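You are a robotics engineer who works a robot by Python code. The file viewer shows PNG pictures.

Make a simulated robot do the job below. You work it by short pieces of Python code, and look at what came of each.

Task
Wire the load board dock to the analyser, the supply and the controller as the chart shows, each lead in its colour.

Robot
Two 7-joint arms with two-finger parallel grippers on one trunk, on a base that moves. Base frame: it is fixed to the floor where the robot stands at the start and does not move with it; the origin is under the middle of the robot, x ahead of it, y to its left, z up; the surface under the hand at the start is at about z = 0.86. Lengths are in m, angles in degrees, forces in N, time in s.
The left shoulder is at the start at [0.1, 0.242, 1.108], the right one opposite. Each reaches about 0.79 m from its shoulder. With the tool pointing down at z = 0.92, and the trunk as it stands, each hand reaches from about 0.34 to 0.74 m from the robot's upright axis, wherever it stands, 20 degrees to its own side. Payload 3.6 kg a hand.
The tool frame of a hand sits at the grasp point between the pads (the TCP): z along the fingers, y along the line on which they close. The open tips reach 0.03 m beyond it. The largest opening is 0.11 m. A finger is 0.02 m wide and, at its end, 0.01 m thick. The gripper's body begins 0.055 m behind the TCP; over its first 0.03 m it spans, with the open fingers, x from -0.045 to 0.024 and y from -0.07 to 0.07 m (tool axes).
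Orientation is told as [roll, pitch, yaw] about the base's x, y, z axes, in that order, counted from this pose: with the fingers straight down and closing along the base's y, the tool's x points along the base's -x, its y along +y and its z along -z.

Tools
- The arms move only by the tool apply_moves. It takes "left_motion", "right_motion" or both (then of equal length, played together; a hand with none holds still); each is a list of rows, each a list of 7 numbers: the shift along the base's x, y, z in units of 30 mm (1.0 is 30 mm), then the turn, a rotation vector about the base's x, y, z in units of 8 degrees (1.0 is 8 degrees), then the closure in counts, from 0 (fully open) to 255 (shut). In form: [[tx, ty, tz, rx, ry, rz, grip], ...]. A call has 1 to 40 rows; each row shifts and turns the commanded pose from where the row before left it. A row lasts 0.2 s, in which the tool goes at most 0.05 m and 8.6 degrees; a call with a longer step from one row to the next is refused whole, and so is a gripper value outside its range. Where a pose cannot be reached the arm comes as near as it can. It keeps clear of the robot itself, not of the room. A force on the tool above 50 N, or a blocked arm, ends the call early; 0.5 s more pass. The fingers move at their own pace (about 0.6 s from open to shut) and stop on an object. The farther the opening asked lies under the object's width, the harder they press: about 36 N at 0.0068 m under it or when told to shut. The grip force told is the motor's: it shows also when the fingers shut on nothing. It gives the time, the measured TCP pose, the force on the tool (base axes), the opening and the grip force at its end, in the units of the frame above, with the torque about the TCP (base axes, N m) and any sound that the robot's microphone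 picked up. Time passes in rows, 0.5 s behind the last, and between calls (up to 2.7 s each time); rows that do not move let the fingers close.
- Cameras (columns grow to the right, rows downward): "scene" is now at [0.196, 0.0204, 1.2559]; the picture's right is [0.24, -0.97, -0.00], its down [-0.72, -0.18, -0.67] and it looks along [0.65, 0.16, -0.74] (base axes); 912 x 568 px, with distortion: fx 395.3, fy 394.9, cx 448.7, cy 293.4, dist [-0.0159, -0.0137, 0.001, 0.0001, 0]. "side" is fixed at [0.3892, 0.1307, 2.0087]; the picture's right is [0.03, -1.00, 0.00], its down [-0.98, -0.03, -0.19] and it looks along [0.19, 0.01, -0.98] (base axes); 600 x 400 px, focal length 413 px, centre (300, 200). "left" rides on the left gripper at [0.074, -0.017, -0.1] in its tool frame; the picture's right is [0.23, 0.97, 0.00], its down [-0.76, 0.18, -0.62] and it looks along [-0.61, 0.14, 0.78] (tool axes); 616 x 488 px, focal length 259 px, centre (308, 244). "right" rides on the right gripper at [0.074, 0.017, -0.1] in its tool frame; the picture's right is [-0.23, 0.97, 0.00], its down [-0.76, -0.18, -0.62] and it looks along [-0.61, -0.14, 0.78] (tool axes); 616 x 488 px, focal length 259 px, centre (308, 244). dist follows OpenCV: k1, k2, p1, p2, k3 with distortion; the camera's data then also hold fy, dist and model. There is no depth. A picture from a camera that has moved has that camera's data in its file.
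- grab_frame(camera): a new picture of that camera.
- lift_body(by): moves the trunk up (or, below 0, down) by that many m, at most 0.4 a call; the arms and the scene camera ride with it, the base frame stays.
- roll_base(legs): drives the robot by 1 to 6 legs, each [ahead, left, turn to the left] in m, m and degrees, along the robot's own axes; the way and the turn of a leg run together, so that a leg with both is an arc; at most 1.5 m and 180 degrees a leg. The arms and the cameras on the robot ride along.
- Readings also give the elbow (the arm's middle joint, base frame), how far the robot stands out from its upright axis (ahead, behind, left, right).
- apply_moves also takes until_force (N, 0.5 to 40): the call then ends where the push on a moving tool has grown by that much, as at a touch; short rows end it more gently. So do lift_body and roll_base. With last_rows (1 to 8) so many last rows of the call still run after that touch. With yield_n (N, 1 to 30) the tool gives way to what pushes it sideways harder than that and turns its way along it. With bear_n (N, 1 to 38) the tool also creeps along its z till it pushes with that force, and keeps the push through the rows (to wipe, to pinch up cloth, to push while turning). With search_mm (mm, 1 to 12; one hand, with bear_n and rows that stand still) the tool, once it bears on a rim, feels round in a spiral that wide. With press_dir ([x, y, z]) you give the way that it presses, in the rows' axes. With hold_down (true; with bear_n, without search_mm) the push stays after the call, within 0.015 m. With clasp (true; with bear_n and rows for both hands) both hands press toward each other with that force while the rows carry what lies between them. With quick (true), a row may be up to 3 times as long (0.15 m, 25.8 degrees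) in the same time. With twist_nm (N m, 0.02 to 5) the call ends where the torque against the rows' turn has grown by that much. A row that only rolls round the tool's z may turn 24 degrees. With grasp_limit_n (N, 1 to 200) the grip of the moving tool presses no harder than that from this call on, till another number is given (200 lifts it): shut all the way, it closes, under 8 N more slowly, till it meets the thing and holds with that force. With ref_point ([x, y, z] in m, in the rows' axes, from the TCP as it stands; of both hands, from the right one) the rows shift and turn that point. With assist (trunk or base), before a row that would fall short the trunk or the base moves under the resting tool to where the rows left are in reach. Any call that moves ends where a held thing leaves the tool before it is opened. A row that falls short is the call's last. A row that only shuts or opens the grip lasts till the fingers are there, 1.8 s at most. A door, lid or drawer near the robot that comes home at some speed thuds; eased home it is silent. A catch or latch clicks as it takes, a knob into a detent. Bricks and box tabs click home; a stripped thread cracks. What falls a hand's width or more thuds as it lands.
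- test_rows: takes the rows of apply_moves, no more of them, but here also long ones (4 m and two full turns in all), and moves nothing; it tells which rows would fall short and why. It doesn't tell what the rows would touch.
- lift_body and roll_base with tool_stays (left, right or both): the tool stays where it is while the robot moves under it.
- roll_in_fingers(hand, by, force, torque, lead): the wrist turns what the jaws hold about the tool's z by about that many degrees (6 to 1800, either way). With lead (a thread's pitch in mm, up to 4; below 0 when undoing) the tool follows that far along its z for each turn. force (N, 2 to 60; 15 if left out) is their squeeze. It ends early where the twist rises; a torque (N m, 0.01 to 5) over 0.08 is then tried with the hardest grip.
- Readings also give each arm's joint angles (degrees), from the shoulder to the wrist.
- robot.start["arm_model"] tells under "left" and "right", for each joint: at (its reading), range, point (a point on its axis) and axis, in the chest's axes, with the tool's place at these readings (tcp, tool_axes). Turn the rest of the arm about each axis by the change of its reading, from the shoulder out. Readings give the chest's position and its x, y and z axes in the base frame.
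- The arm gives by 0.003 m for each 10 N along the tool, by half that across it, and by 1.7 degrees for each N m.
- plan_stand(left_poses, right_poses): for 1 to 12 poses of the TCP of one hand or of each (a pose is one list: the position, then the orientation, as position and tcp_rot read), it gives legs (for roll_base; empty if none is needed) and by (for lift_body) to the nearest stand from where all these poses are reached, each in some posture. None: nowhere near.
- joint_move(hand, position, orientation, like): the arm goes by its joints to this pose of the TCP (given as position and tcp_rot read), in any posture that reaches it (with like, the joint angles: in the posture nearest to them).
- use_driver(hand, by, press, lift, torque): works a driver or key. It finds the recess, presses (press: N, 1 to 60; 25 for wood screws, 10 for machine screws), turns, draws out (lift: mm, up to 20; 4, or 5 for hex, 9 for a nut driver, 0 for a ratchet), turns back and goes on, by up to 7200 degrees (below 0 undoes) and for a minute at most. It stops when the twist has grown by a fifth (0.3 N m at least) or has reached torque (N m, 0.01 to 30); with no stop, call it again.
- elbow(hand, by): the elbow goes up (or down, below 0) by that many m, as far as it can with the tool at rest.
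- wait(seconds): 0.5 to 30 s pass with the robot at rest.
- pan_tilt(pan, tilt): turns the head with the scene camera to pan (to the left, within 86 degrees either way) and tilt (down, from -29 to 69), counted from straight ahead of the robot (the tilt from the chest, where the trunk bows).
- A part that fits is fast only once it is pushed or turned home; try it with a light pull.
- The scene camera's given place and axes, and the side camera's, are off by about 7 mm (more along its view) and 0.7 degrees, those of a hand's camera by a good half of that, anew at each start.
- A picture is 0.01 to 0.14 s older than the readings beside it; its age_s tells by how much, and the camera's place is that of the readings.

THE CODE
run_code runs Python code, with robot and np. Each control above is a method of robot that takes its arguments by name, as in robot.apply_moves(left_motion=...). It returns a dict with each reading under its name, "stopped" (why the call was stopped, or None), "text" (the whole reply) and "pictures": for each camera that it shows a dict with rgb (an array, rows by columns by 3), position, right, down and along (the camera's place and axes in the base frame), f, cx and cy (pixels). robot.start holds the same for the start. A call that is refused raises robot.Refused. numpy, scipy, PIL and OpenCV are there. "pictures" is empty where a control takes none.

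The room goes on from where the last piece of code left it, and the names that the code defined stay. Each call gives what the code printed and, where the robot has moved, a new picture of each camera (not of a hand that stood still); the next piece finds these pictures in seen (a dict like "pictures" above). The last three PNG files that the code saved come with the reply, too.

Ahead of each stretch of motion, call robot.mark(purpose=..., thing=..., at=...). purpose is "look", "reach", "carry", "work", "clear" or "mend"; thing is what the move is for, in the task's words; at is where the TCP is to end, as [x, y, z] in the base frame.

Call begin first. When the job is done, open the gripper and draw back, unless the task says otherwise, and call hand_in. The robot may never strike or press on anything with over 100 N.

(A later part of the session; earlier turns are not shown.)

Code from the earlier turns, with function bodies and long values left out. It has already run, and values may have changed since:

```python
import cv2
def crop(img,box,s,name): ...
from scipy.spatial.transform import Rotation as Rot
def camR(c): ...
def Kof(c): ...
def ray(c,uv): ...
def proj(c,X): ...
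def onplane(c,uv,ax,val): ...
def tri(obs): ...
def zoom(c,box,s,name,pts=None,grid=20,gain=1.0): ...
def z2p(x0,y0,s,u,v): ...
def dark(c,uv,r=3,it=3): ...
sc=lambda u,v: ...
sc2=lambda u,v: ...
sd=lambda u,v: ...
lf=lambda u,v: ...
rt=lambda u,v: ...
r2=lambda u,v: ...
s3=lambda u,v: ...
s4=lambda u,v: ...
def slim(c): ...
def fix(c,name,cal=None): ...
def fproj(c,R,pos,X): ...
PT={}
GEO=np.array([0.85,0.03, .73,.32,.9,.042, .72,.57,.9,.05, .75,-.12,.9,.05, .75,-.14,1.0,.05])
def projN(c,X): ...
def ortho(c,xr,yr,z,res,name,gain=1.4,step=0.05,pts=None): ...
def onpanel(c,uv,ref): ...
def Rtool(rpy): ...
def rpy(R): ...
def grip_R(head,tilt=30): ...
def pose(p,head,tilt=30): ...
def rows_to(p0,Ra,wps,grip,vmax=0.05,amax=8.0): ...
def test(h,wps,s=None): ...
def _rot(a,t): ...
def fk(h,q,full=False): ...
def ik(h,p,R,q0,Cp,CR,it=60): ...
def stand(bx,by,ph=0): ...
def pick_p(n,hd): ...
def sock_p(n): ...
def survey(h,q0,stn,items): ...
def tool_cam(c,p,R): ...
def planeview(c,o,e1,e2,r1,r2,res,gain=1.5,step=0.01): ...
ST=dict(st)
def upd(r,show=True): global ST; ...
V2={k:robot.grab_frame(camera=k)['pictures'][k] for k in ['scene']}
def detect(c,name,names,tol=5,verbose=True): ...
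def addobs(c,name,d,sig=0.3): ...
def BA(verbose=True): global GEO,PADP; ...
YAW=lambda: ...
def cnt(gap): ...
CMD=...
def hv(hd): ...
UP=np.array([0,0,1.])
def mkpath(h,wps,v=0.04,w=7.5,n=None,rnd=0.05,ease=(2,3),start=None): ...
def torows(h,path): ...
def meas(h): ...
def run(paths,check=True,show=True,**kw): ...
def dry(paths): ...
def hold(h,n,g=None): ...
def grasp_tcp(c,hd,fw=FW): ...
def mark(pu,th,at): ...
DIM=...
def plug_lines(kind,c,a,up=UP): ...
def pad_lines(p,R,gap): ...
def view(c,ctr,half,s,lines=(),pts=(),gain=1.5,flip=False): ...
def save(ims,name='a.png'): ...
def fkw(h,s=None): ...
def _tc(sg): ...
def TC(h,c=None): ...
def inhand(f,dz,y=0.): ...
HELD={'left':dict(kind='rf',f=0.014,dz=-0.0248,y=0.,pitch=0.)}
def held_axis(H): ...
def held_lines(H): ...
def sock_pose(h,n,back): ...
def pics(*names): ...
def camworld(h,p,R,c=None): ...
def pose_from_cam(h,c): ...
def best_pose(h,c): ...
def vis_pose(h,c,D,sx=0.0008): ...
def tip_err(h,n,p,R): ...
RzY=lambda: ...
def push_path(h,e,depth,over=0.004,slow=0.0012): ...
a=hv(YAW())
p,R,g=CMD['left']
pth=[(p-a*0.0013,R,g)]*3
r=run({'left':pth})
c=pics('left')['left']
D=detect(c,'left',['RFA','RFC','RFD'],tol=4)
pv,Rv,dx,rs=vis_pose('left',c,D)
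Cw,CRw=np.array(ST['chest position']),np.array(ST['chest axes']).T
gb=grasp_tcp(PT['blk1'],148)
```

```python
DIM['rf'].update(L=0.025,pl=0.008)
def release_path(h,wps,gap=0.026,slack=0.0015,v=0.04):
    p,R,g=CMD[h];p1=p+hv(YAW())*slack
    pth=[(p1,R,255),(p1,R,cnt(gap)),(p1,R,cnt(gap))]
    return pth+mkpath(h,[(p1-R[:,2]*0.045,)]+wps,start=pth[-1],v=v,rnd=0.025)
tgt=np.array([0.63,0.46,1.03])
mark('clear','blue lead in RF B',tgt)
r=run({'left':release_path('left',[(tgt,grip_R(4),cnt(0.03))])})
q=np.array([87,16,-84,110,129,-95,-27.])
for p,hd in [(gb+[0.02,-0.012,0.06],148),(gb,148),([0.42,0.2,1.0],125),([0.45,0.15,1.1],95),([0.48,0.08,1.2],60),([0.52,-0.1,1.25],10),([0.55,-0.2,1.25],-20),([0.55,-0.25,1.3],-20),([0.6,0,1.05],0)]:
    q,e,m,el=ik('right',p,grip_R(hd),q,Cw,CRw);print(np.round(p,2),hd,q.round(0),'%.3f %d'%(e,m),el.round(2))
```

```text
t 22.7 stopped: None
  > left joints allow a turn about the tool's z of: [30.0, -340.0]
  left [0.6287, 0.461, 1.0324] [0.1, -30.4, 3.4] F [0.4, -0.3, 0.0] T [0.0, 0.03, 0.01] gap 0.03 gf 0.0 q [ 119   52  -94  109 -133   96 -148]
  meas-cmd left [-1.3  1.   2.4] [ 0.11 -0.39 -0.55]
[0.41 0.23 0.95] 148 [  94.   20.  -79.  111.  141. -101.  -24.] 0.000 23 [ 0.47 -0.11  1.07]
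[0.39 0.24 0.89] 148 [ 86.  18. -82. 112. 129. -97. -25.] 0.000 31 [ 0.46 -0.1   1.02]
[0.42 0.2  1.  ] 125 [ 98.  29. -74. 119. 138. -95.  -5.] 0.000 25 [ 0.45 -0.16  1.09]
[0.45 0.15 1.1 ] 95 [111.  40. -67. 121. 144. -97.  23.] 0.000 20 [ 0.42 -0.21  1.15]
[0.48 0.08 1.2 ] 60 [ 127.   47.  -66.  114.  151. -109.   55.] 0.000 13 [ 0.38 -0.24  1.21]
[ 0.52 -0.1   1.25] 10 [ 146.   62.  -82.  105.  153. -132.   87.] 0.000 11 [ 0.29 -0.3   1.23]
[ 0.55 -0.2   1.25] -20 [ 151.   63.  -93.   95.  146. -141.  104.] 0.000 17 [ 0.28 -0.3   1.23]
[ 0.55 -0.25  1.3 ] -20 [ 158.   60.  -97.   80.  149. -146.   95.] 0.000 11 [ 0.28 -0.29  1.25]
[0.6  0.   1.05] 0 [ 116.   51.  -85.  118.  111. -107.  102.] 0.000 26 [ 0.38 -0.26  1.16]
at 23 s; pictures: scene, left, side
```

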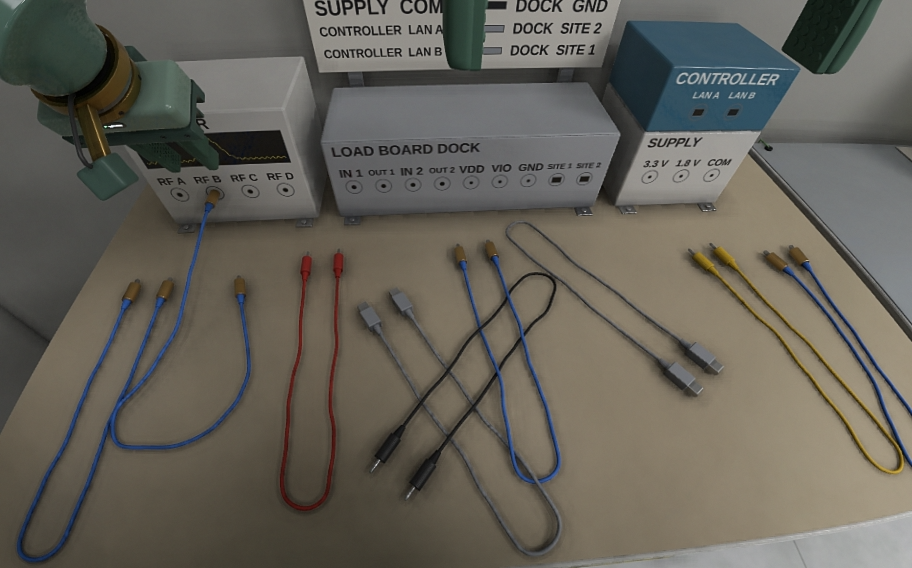

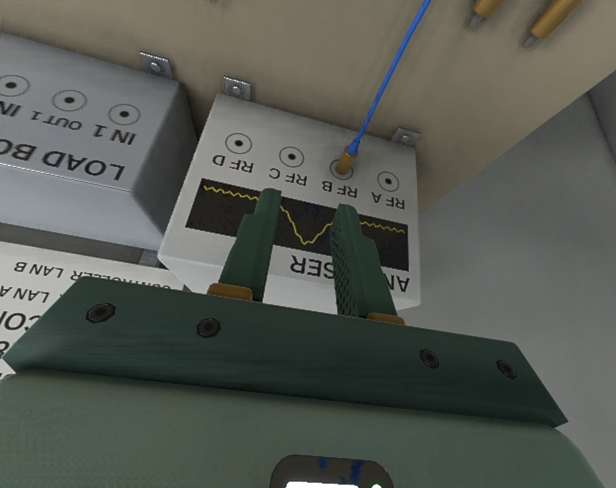

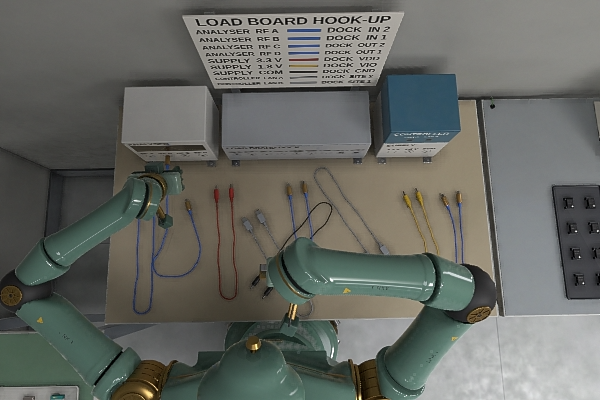

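```python
c=seen['left'];D=detect(c,'left',['RFA','RFC','RFD','IN1','OUT1','IN2'],tol=4);addobs(c,'left',D,0.3)
gb=grasp_tcp(PT['blk1'],148);pre=gb+[0.03,-0.019,0.085]
qe,e,m,el=ik('right',pre,grip_R(148),[94,20,-79,111,141,-101,-24],Cw,CRw);print(qe.round(0),m)
mark('reach','black lead',gb)
try:
    r=upd(robot.joint_move(hand='right',position=[float(x) for x in pre],orientation=[0,-30,148],like=[float(x) for x in qe]),show='right')
    CMD['right']=[pre,grip_R(148),0.]
    print(pre,r['chest position'])
except robot.Refused as ex_: print('refused',ex_)
```

```text
RFA [1.1 0.3]; RFC [0.9 0.2]; RFD [ 0.8 -0. ]; IN1 [ 0.6 -0.3]; OUT1 [ 0.5 -0.4]; 
[  96.   20.  -76.  109.  146. -104.  -24.] 18.231553284062244
t 27.8 stopped: None
  right [0.4172, 0.2196, 0.9759] [0.0, -30.1, 147.9] F [0.4, 0.1, 0.5] T [0.02, -0.06, -0.04] gap 0.1097 gf 0.1 q [  96   20  -77  109  146 -103  -24]
[0.4165 0.2201 0.9769] [0.1354, 0.2021, 1.1128]
at 28 s; pictures: scene, right, side
```

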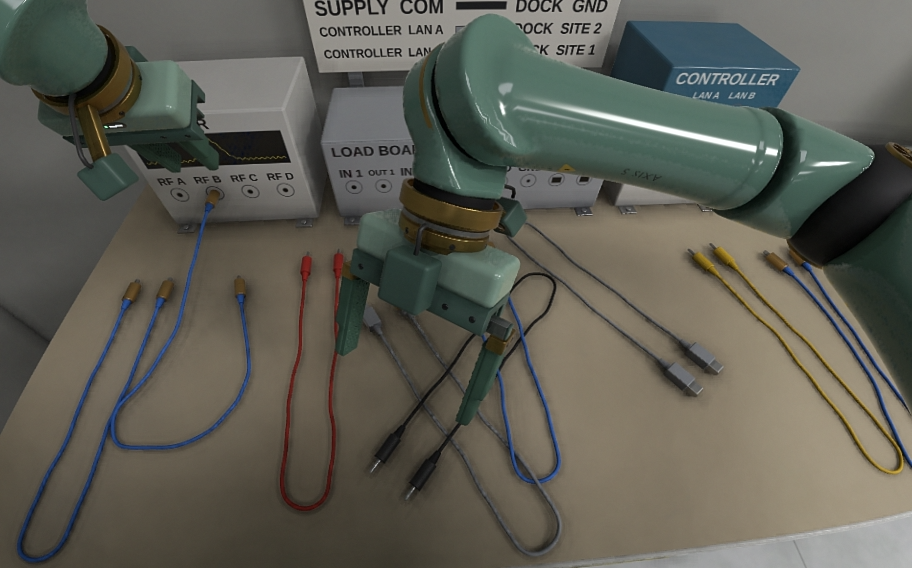

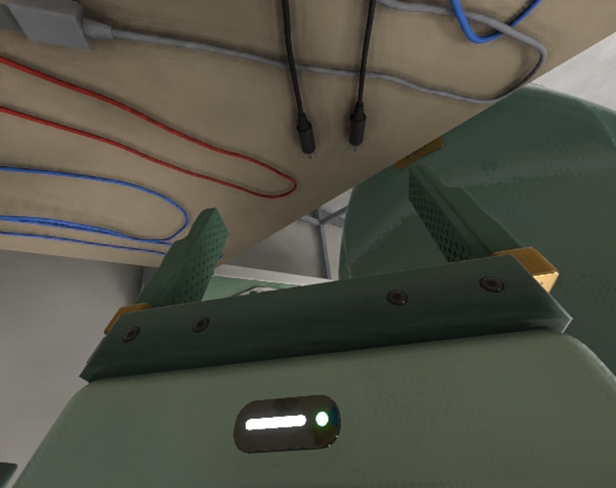

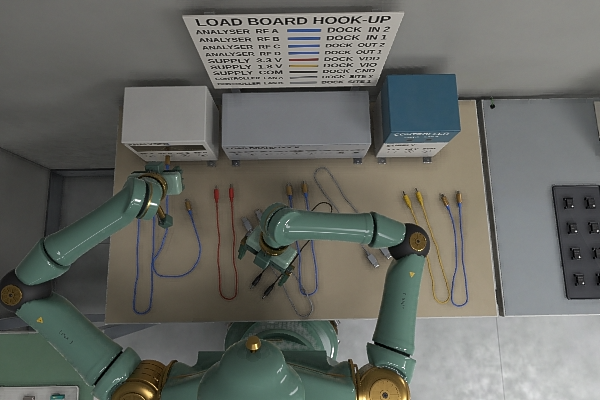

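```python
from scipy.optimize import minimize
def plug_parts(kind,c,a,up=UP):
    d=DIM[kind];ls=plug_lines(kind,c,a,up);a=np.array(a)/np.linalg.norm(a)
    body=np.vstack(ls[:2]);e=ls[-1];ec=e[:-1].mean(0)
    boot=np.vstack([e,(e-ec)*1.55+ec+a*d['bl']])
    return body,boot
def fitplug(kind,cams,x0,posefn,sig,s=4,pad=14,iters=3):
    """silhouette fit; posefn(x)->(c,a,up)"""
    x=np.array(x0,float);x0=x.copy();sig=np.array(sig,float)
    for it in range(iters):
        data=[]
        for c in cams:
            uv=projN(c,np.vstack(plug_parts(kind,*posefn(x))));lo=np.floor(uv.min(0)-pad);sz=(np.ceil(uv.max(0)+pad)-lo).astype(int)
            M=np.array([[s,0,(.5-lo[0])*s-.5],[0,s,(.5-lo[1])*s-.5]],float)
            im=cv2.cvtColor(cv2.warpAffine(c['rgb'],M,tuple((sz*s).tolist()),flags=cv2.INTER_LINEAR),cv2.COLOR_RGB2LAB).astype(np.float32)*np.float32([0.45,1,1])
            def rend(x,c=c,M=M,sh=im.shape[:2]):
                m=np.zeros(sh,np.uint8)
                for k,part in enumerate(plug_parts(kind,*posefn(x))):
                    q=(projN(c,part)@M[:,:2].T+M[:,2]).astype(np.float32)
                    cv2.fillConvexPoly(m,np.round(cv2.convexHull(q)*16).astype(np.int32),255,cv2.LINE_AA,4)
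                return m
            m=rend(x);ke=np.ones((3,3),np.uint8)
            fg=im[cv2.erode(m,ke,iterations=int(s*(2 if it==0 else 1.2)))>128];bg=im[(cv2.dilate(m,ke,iterations=int(s*(3.5 if it==0 else 1.8)))<128)]
            def dist(S,k):
                cv2.setRNGSeed(0);_,l,C=cv2.kmeans(np.ascontiguousarray(S[::3]),k,None,(3,15,.5),2,cv2.KMEANS_PP_CENTERS)
                w=np.bincount(l.ravel(),minlength=k)/len(l);C=C[w>0.05]
                return np.min(np.linalg.norm(im[:,:,None]-C,axis=3),2)
            df,db=dist(fg,4),dist(bg,5);data.append((rend,np.clip(2*(db-df)/(db+df+2),-1,1)))
        f=lambda z:-sum((r(x0+z*sig)*w).sum() for r,w in data)/255/s/s+0.5*(z@z)
        z=(x-x0)/sig
        z=minimize(f,z,method='Nelder-Mead',options=dict(initial_simplex=np.vstack([z,z+np.eye(len(z))*0.5]),xatol=0.01,fatol=0.02)).x;x=x0+z*sig
    return x
RAD=lambda kind:DIM[kind].get('r',DIM[kind].get('hh'))
def locate(kind,cams,c0,hd0,name='a.png',z=None):
    z=GEO[0]+RAD(kind) if z is None else z
    fn=lambda x:(np.array([x[0],x[1],z]),hv(x[2]),UP)
    x=fitplug(kind,cams,[c0[0],c0[1],hd0],fn,[0.003,0.003,5])
    c,a,_=fn(x);ims=[]
    for cm in cams:
        d=(c-cm['position'])@cm['along'];half=int(0.036*cm['f']/d)
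        ims.append(view(cm,projN(cm,c),half,190/half,plug_lines(kind,c,a),gain=1.7))
    if name: save(ims,name)
    print('plug',c,'hd %.1f'%x[2]);return c,x[2]
def hcam(h,c=None):
    c=c or pics(h)[h];return camworld(h,*best_pose(h,c),c)
def scam(c=None): return fix(c or pics('scene')['scene'],'scene')
BA(False)
cR=hcam('right');cS=scam()
locate('ban',[cR],PT['blk1'],148,None);locate('ban',[cS],PT['blk1'],148,None)
cb,hb=locate('ban',[cR,cS],PT['blk1'],148)
```

```text
plug [0.374  0.2466 0.867 ] hd 146.8
plug [0.3739 0.2471 0.867 ] hd 145.6
plug [0.3739 0.2469 0.867 ] hd 146.3
at 28 s; pictures: a.png
```

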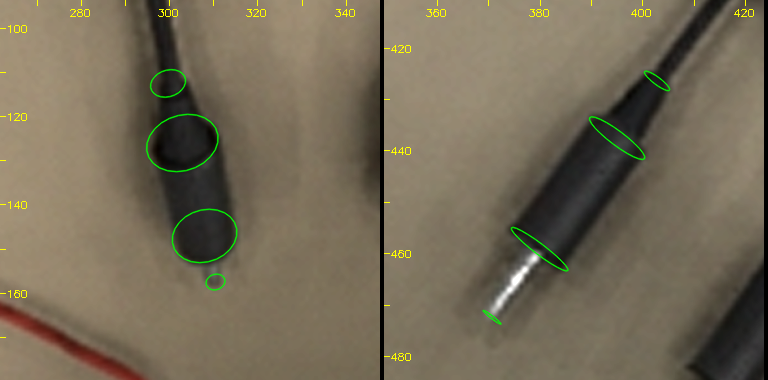

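```python
DIM['ban'].update(r=0.006)
def grasp(h,kind,c,hd,thing,via=(),gap=0.03,fw=None,v=0.035,dzg=0.,first=None):
    fw=fw or {'rf':0.0145,'ban':0.0145,'lan':0.013}[kind]
    g=grasp_tcp(c,hd,fw)+[0,0,dzg];R=grip_R(hd)
    off=BIAS[h];mark('reach',thing,g)
    st0=first[-1] if first else [CMD[h][0],CMD[h][1],cnt(gap)]
    pth=(first or [])+mkpath(h,list(via)+[(g-off+UP*0.03-hv(hd)*0.006,R,cnt(gap)),(g-off,R,cnt(gap))],v=v,rnd=0.04,start=st0,ease=(1,4))
    r=run({h:pth},show=False)
    if r is None: return
    if r['stopped'] or np.linalg.norm(r[h+'_force'])>4: upd(r,h);print('NOT CLOSED');return
    p0=meas(h)[0]
    r=run({h:hold(h,1,255)},show=h)
    p=(p0+meas(h)[0]+g)/3;d=Rot.from_euler('z',-hd,degrees=True).apply(np.array(c)-p)
    HELD[h]=dict(kind=kind,f=d[0],dz=d[2],y=0.,pitch=0.);print('held',d*1000)
    return r
BIAS={'left':np.array([0,0.0005,0.]),'right':np.zeros(3)}
def showheld(h,name='a.png',extra=()):
    c=pics(h)[h];t=TC(h,c);ctr=projN(t,inhand(0.014,-0.025))
    save([view(t,ctr,36,6,held_lines(HELD[h]),gain=1.9),view(t,ctr,36,6,gain=1.9)]+list(extra),name)
cb[2]=GEO[0]+0.006
r=grasp('right','ban',cb,hb,'black lead',v=0.025)
showheld('right')
```

```text
t 30.5 stopped: None
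  > right joints allow a turn about the tool's z of: [240.0, -190.0]
  right [0.3865, 0.2383, 0.8919] [0.2, -30.2, 146.4] F [0.5, -0.1, -0.4] T [-0.01, 0.02, -0.02] gap 0.0116 gf 35.7 q [ 85  18 -82 113 129 -96 -24]
  meas-cmd right [ 0.5 -0.5 -0.1] [-0.03  0.26  0.24]
held [ 15.0908  -0.0486 -25.294 ]
at 31 s; pictures: scene, right, side, a.png
```

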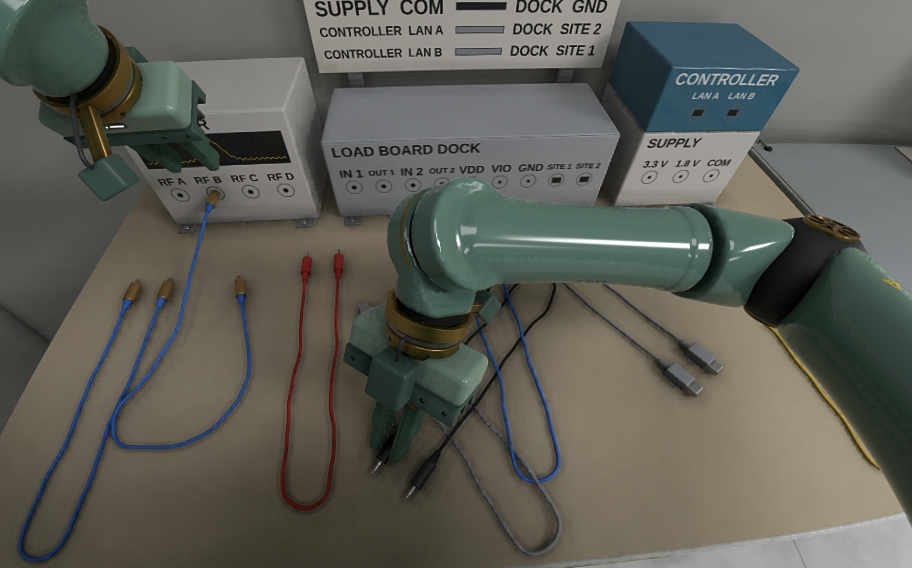

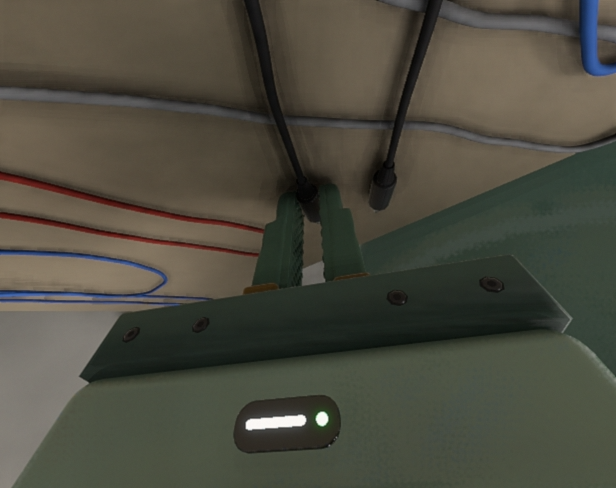

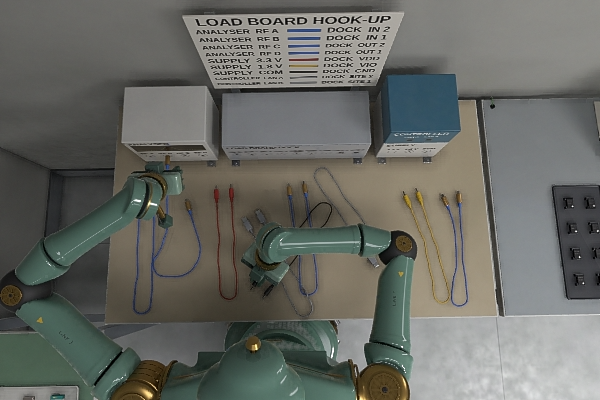

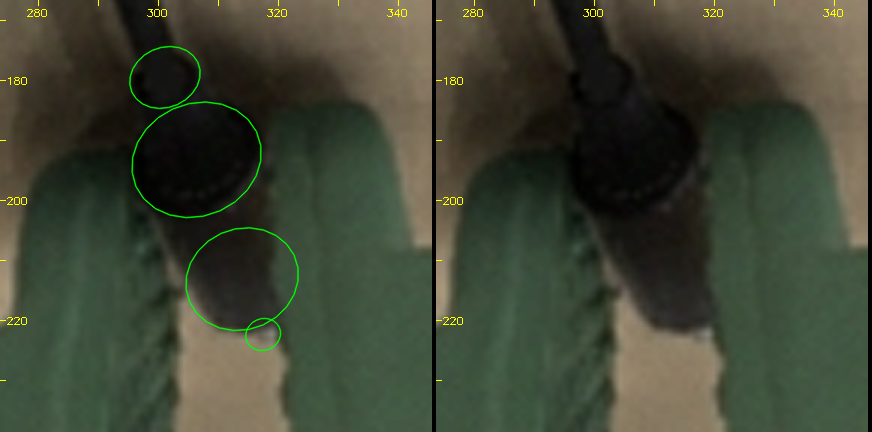

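```python
DIM['ban'].update(r=0.0063)
p0=CMD['right'][0]
tgt=[0.50,0.12,1.2]
mark('carry','black lead, out of the weave',tgt)
r=run({'right':mkpath('right',[(p0+[0.008,-0.005,0.05],grip_R(143)),([0.45,0.17,1.07],grip_R(108)),(tgt,grip_R(58))],v=0.03)})
```

```text
t 34.2 stopped: None
  > right joints allow a turn about the tool's z of: [150.0, -270.0]
  right [0.5012, 0.1194, 1.1991] [0.0, -30.1, 57.8] F [0.2, -0.4, -0.2] T [0.01, 0.0, 0.01] gap 0.0116 gf 36.1 q [137  41 -81 110 146 -97  49]
  meas-cmd right [ 1.2 -0.6 -0.9] [ 0.08 -0.05 -0.2 ]
at 34 s; pictures: scene, right, side
```

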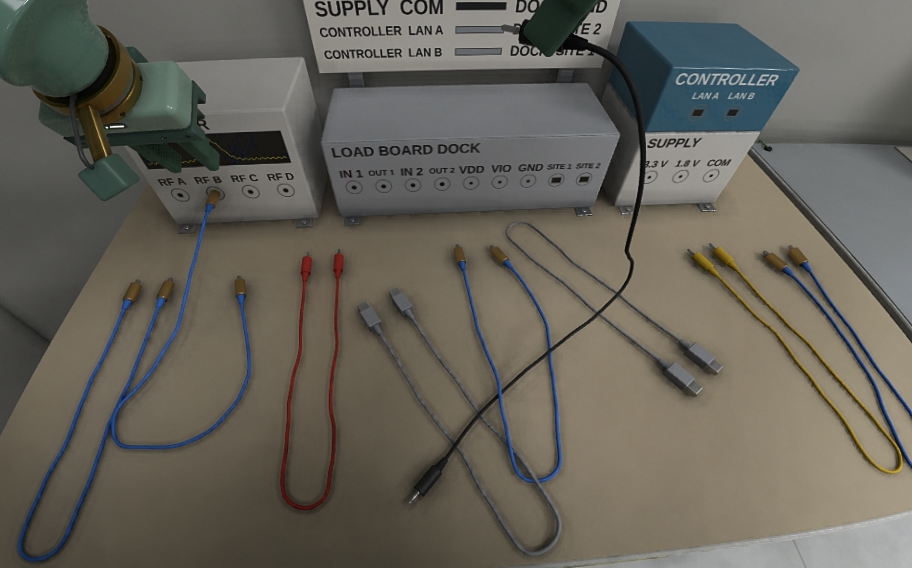

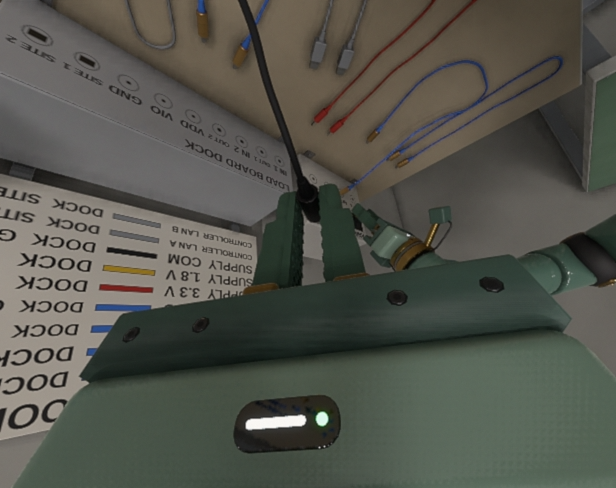

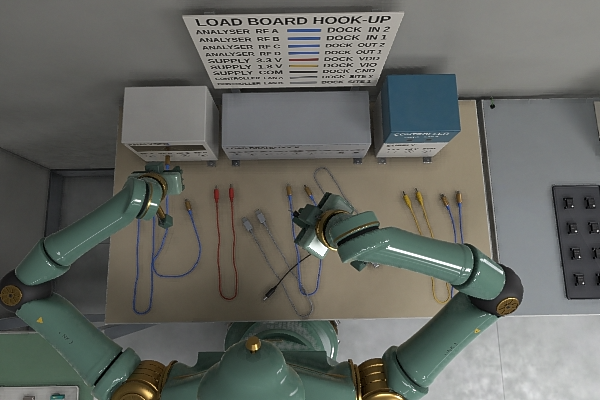

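```python
cS=scam()
zoom(cS,(430,290,600,510),5,'a.png',gain=1.6)
```

```text
at 35 s; pictures: a.png
```

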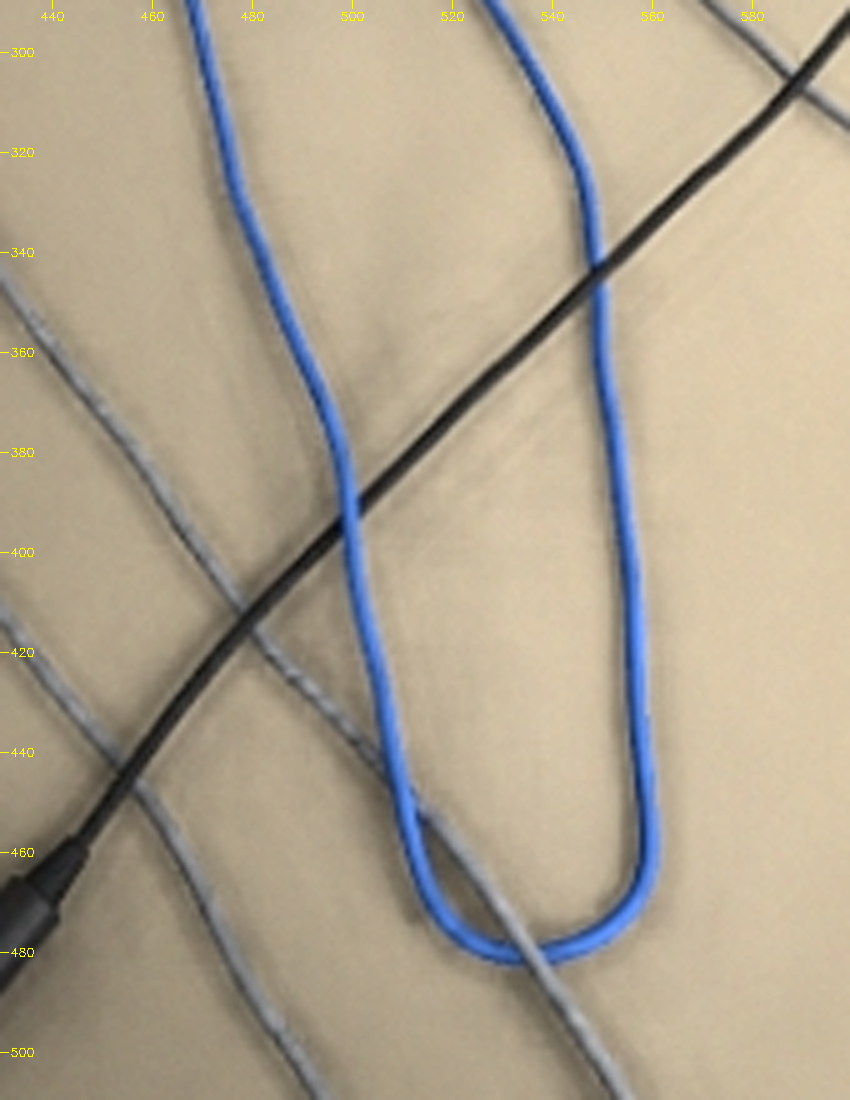

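```python
cb3,hb3=locate('rf',[cS],PT['b3a'],8)
g=grasp_tcp(cb3,hb3,0.0145)
pl=mkpath('left',[([0.58,0.30,1.01],grip_R(hb3)),(g+[-0.012,0.004,0.06],None,cnt(0.028))],v=0.035,n=12)
pr=mkpath('right',[([0.56,-0.14,1.16],grip_R(-10))],n=12)
mark('reach','blue lead that lies on the black lead',g)
r=run({'left':pl,'right':pr})
cL=hcam('left');cb3,hb3=locate('rf',[cL],cb3,hb3,'b.png')
```

```text
plug [0.6241 0.165  0.867 ] hd 8.3
t 38.3 stopped: None
  > left joints allow a turn about the tool's z of: [70.0, -300.0]
  > right joints allow a turn about the tool's z of: [80.0, -300.0]
  left [0.5982, 0.1653, 0.953] [0.2, -30.5, 8.1] F [-0.4, -0.1, -0.2] T [0.0, 0.0, -0.01] gap 0.028 gf 0.1 q [ 112    2  -99   92 -143  103 -113]
  right [0.5604, -0.1413, 1.1593] [-0.1, -29.9, -10.2] F [-0.7, 0.1, -1.0] T [0.01, 0.02, -0.03] gap 0.0116 gf 35.7 q [ 147   67 -101  112  131 -116   94]
  meas-cmd left [ 0.4 -1.6  1. ] [ 0.24 -0.47 -0.14]
  meas-cmd right [ 0.4 -1.3 -0.7] [-0.07  0.11 -0.25]
plug [0.6224 0.1655 0.867 ] hd 9.5
at 38 s; pictures: scene, right, left, side, a.png, b.png
```

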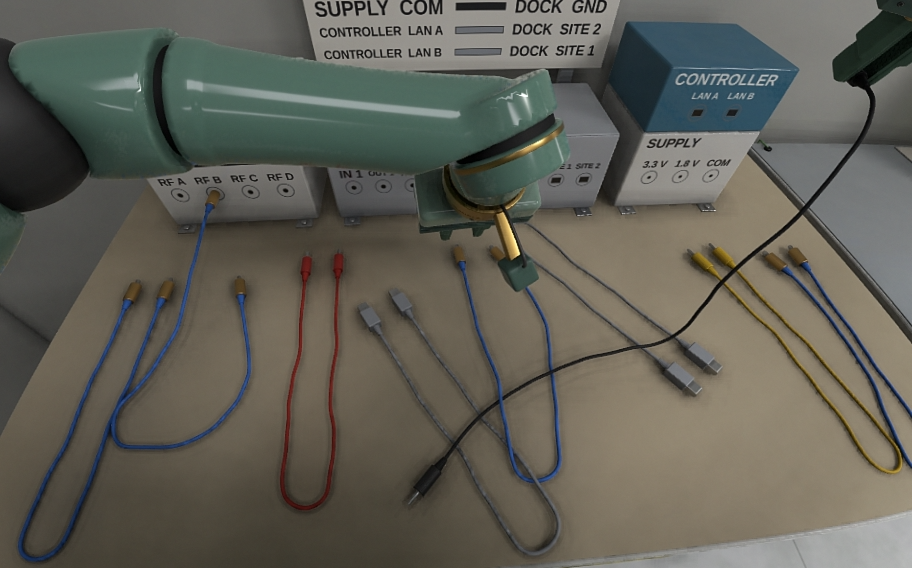

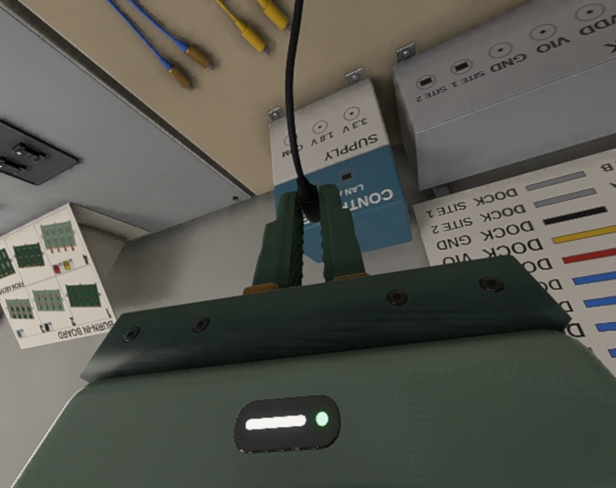

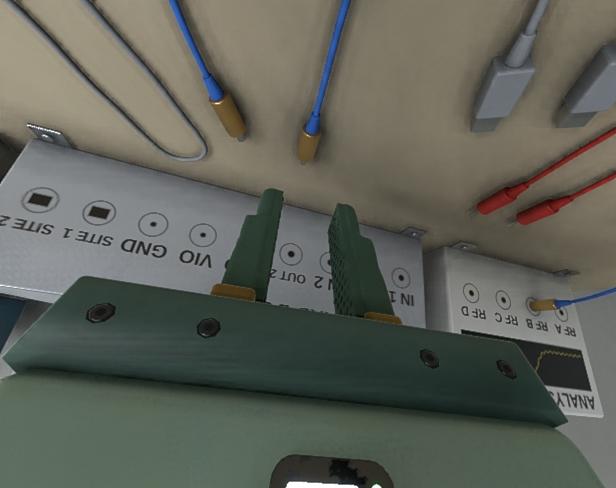

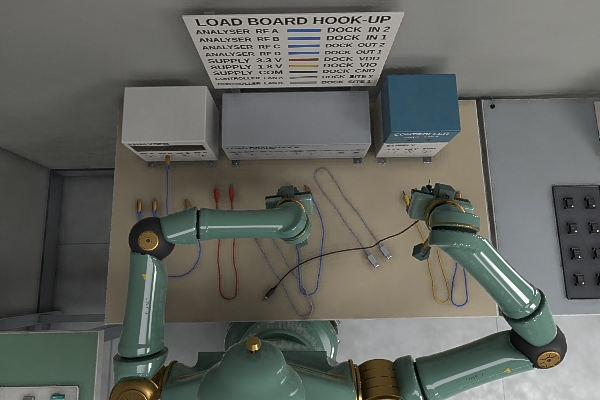

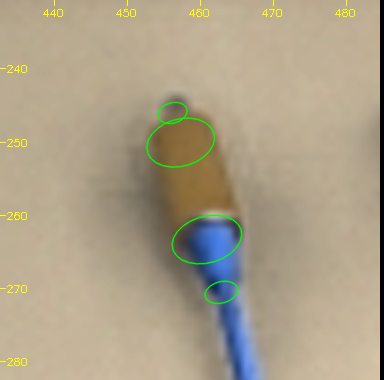

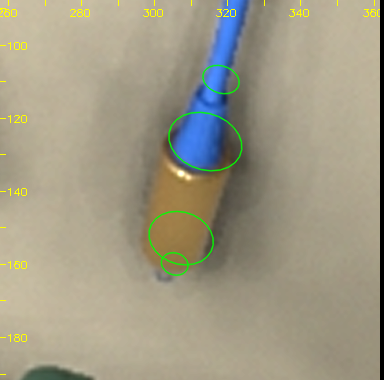

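```python
def feat(im):
    f=im.astype(np.float32)+4;s=f.sum(2)
    return np.stack([100*(f[...,0]-f[...,2])/s,200*(f[...,1]-(f[...,0]+f[...,2])/2)/s,np.log(s)],2).astype(np.float32)
def fitplug(kind,cams,x0,posefn,sig,s=4,pad=14,iters=3,dark_=False):
    x=np.array(x0,float);x0=x.copy();sig=np.array(sig,float)
    for it in range(iters):
        data=[]
        for c in cams:
            uv=projN(c,np.vstack(plug_parts(kind,*posefn(x))));lo=np.floor(uv.min(0)-pad);sz=(np.ceil(uv.max(0)+pad)-lo).astype(int)
            M=np.array([[s,0,(.5-lo[0])*s-.5],[0,s,(.5-lo[1])*s-.5]],float)
            im=feat(cv2.warpAffine(c['rgb'],M,tuple((sz*s).tolist()),flags=cv2.INTER_LINEAR))
            def rend(x,c=c,M=M,sh=im.shape[:2]):
                m=np.zeros(sh,np.uint8)
                for k,part in enumerate(plug_parts(kind,*posefn(x))):
                    q=(projN(c,part)@M[:,:2].T+M[:,2]).astype(np.float32)
                    cv2.fillConvexPoly(m,np.round(cv2.convexHull(q)*16).astype(np.int32),255,cv2.LINE_AA,4)
                return m
            m=rend(x);bg=np.median(im[m<10],0)
            if dark_: d=np.clip(np.exp(bg[2])-np.exp(im[...,2]),0,None);w=np.clip((d/np.percentile(d[m>128],70)-0.68)*5,-1,1)
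            else:
                d=np.linalg.norm(im[...,:2]-bg[:2],axis=2);w=np.clip((d/np.percentile(d[m>128],45)-0.55)*3,-1,1)
            data.append((rend,w))
        f=lambda z:-sum((r(x0+z*sig)*w).sum() for r,w in data)/255/s/s+0.5*(z@z)
        z=(x-x0)/sig
        z=minimize(f,z,method='Nelder-Mead',options=dict(initial_simplex=np.vstack([z,z+np.eye(len(z))*0.5]),xatol=0.01,fatol=0.02)).x;x=x0+z*sig
    return x
def locate(kind,cams,c0,hd0,name='a.png',z=None,dark_=False):
    z=GEO[0]+RAD(kind) if z is None else z
    fn=lambda x:(np.array([x[0],x[1],z]),hv(x[2]),UP)
    x=fitplug(kind,cams,[c0[0],c0[1],hd0],fn,[0.003,0.003,5],dark_=dark_)
    c,a,_=fn(x);ims=[]
    for cm in cams:
        d=(c-cm['position'])@cm['along'];half=int(0.036*cm['f']/d)
        ims.append(view(cm,projN(cm,c),half,170/half,plug_lines(kind,c,a),gain=1.7))
    if name: save(ims,name)
    print('plug',c,'hd %.1f'%x[2]);return c,x[2]
D=detect(cL,'left',[],tol=4) if False else None
c=pics('left')['left'];D=detect(c,'left',['SITE2','SITE1','GND','VIO','OUT2','IN1','RFD','RFC'],tol=4);addobs(c,'left',D,0.3)
c=pics('right')['right'];D=detect(c,'right',['V33','V18','LANA','SITE2','SITE1','GND','VIO','VDD'],tol=4);addobs(c,'right',D,0.3)
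BA()
cL=hcam('left');cS=fix({**cS,**slim(V2['scene'])},'scene')
locate('rf',[cS],cb3,hb3,None);locate('rf',[cL],cb3,hb3,None)
cb3,hb3=locate('rf',[cL,cS],cb3,hb3)
```

```text
SITE2 [-0.2 -0.6]; SITE1 [-0.1 -0.6]; GND [-0.  -0.6]; VIO [ 0.1 -0.6]; OUT2 [ 0.4 -0.5]; IN1 [ 1.2 -0.3]; RFD [ 1.6 -0.3]; RFC [ 1.8 -0.2]; 
V33 [0.5 0.1]; V18 [ 0.3 -0.1]; LANA [ 0.8 -0.2]; SITE2 [0.5 0. ]; SITE1 [0.4 0.1]; GND [0.2 0.1]; VIO [0.  0.1]; 
rms 0.41 pad [0.0001 0.0098 0.0297]
scene [-0.02 -0.23  0.72] [  2.7 -10.9  -1.9]
left [-0.41  0.27  0.42] [ 1.6 -2.5  3.5]
right [ 0.38 -0.14  0.25] [-1.3  1.7 -3.5]
side [ 0.19 -0.12 -0.44] [2.1 2.2 0.2]
table 0.8605 yaw 2.23
[[ 0.7153  0.3092  0.9151  0.041 ]
 [ 0.7059  0.5472  0.9153  0.048 ]
 [ 0.7319 -0.1166  0.9151  0.048 ]
 [ 0.7327 -0.1404  1.013   0.0481]]
plug [0.6225 0.1645 0.867 ] hd 9.1
plug [0.6242 0.1646 0.867 ] hd 8.5
plug [0.6239 0.1646 0.867 ] hd 8.6
at 38 s; pictures: a.png
```

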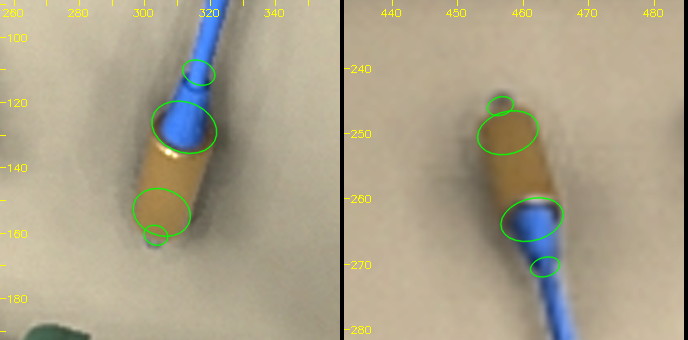

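```python
BIAS['left']=np.zeros(3)
r=grasp('left','rf',cb3+[0.0005,0,0],hb3,'blue lead that lies on the black lead',gap=0.028,v=0.025)
showheld('left')
if r and 0.010<r['left_finger_gap']<0.0125:
    p0=CMD['left'][0];tgt=[0.50,0.18,1.10]
    mark('carry','blue lead, lifted off the black lead',tgt)
    r=run({'left':mkpath('left',[(p0+[-0.005,0,0.06],),(tgt,grip_R(10))],v=0.035)})
```

```text
t 40.2 stopped: None
  > left joints allow a turn about the tool's z of: [80.0, -290.0]
  left [0.6102, 0.1609, 0.8924] [0.3, -30.3, 8.0] F [-0.3, 0.3, -0.4] T [0.0, 0.02, 0.01] gap 0.011 gf 36.3 q [ 108    0 -105   88 -144   94 -108]
  meas-cmd left [ 0.2 -1.5  0.4] [ 0.3  -0.26 -0.43]
held [ 14.5519   1.1123 -25.4391]
t 42.6 stopped: None
  > left joints allow a turn about the tool's z of: [70.0, -310.0]
  left [0.499, 0.1778, 1.1014] [0.3, -30.1, 9.3] F [-0.6, 0.5, 0.0] T [0.02, -0.01, -0.01] gap 0.011 gf 36.0 q [ 135    5  -90  105 -125  115 -112]
  meas-cmd left [-1.  -2.2  1.4] [ 0.27 -0.06 -0.55]
at 43 s; pictures: scene, left, side, a.png
```

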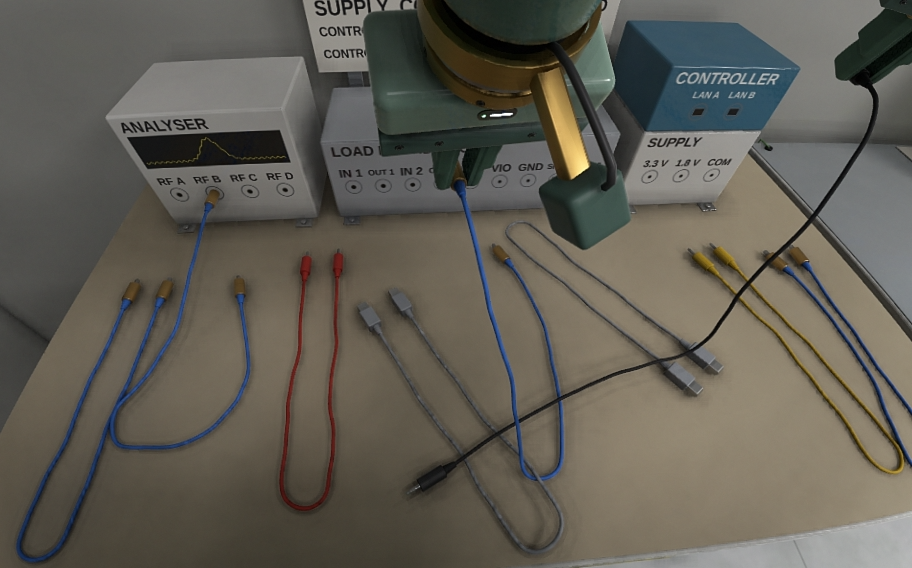

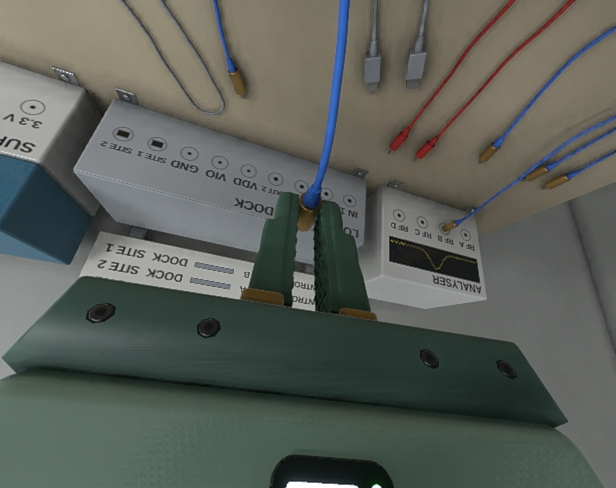

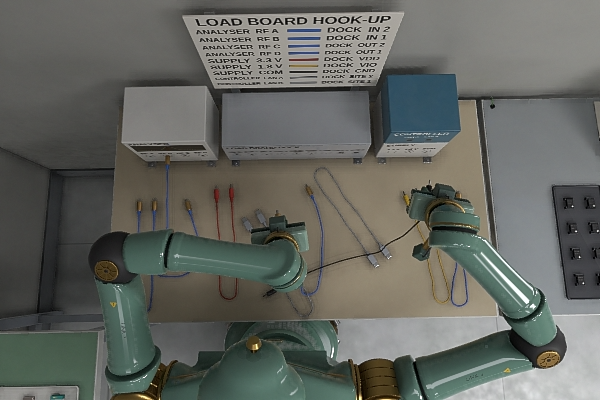

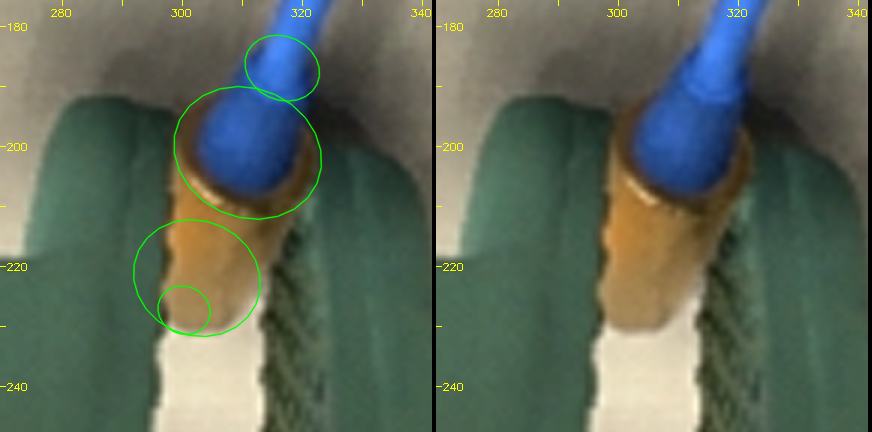

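```python
cS=scam()
zoom(cS,(400,330,740,520),4,'a.png',gain=1.6)
```

```text
at 43 s; pictures: a.png
```

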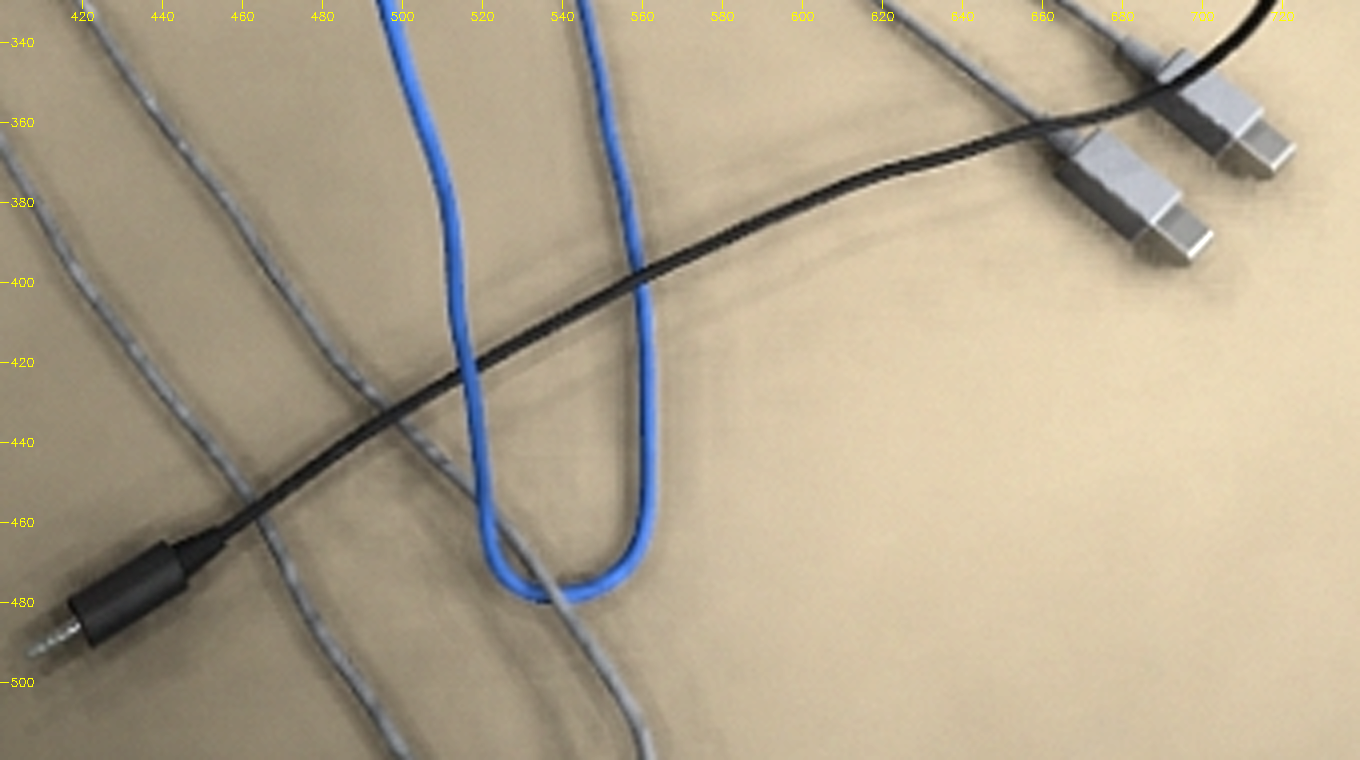

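```python
tgt=[0.665,-0.24,1.29]
mark('carry','black lead, out of the weave',tgt)
pth=mkpath('right',[([0.66,-0.15,1.27],grip_R(-15)),(tgt,grip_R(-20))],v=0.02)
r=run({'right':pth})
```

```text
t 46.1 stopped: None
  > right joints allow a turn about the tool's z of: [110.0, -260.0]
  right [0.6658, -0.2398, 1.2893] [-0.1, -29.9, -19.9] F [0.3, -0.4, -0.5] T [0.0, -0.01, -0.01] gap 0.0116 gf 36.2 q [ 146   43  -96   52  130 -126   70]
  meas-cmd right [ 0.8  0.2 -0.7] [-0.05  0.12  0.05]
at 46 s; pictures: scene, right, side
```

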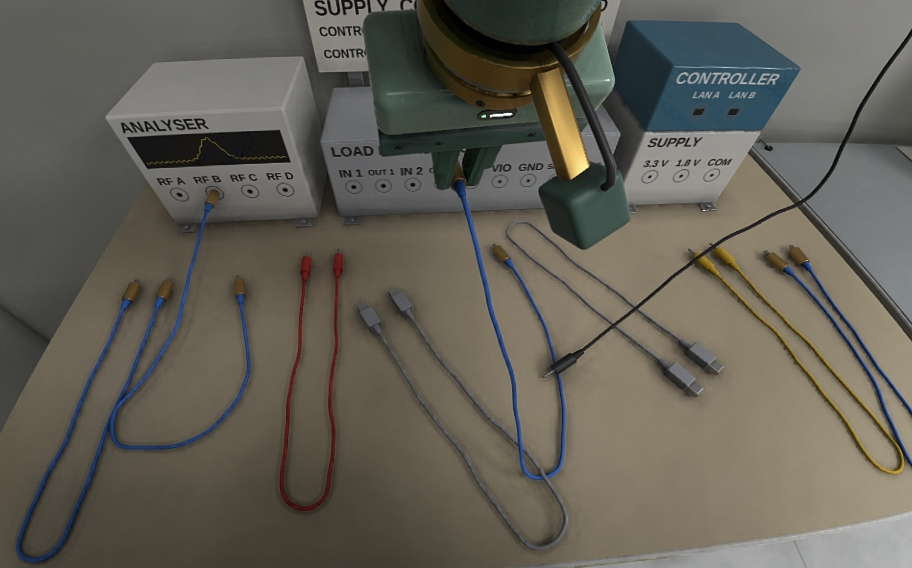

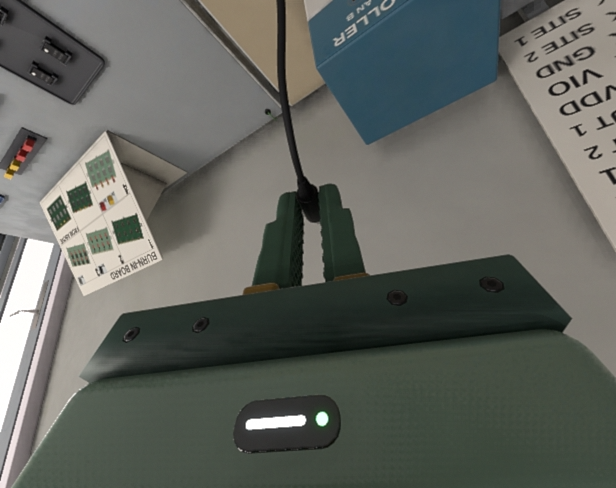

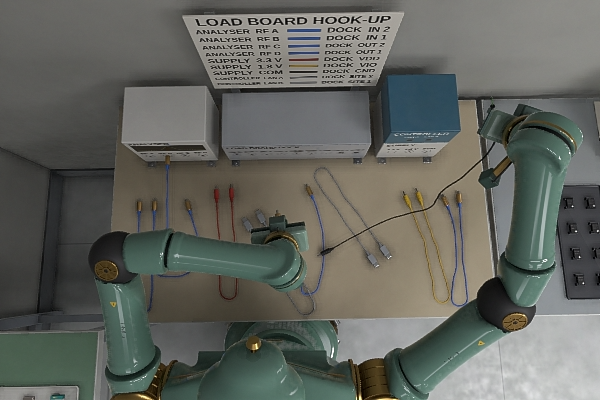

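```python
c=pics('right')['right']
p,R=sock_pose('right','COM',0.012)
mark('carry','black lead to COM',p)
pth=mkpath('right',[([0.655,-0.40,1.21],grip_R(-22)),([0.63,-0.36,1.08],grip_R(-12)),([0.635,-0.25,0.965],grip_R(0)),(p-hv(YAW())*0.02,R),(p,R)],v=0.035,rnd=0.04)
r=run({'right':pth})
def aim(h,n,names,show=True,extra=(),tol=4):
    c=pics(h)[h];D=detect(c,h,names,tol=tol,verbose=show)
    pv,Rv,dx,rs=vis_pose(h,c,D);e=tip_err(h,n,pv,Rv)
    print('vis-meas',(dx*1000).round(1),'res',np.abs(rs).max().round(2),'tip err',(e*1000).round(2),'cmd',(tip_err(h,n,*CMD[h][:2])*1000).round(2))
    if show:
        t=TC(h,c);ctr=projN(t,inhand(0.014,-0.025));w=camworld(h,pv,Rv,c)
        save([view(t,ctr+[0,5],36,6,held_lines(HELD[h]),gain=1.9),view(w,ctr+[0,10],150,1.44,pts=[PT[k] for k in names+[n]])]+list(extra))
    return e,c,D
e,c,D=aim('right','COM',['V33','V18'])
```

```text
t 50.7 stopped: None
  > right joints allow a turn about the tool's z of: [120.0, -210.0]
  right [0.6826, -0.2149, 0.9402] [-0.2, -30.2, 2.3] F [0.3, 1.6, -0.3] T [-0.02, 0.01, 0.01] gap 0.0115 gf 35.5 q [ 112   68 -103   92   99  -68   46]
  meas-cmd right [-0.  -0.4 -0.2] [-0.16 -0.21 -0.03]
V33 [2.4 0.8]; V18 [1.9 0.7]; 
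vis-meas [-0.1 -1.2 -0.9] res 0.05 tip err [-12.7   -1.83  -0.75] cmd [-12.  -0.   0.]
at 51 s; pictures: scene, right, side, a.png
```

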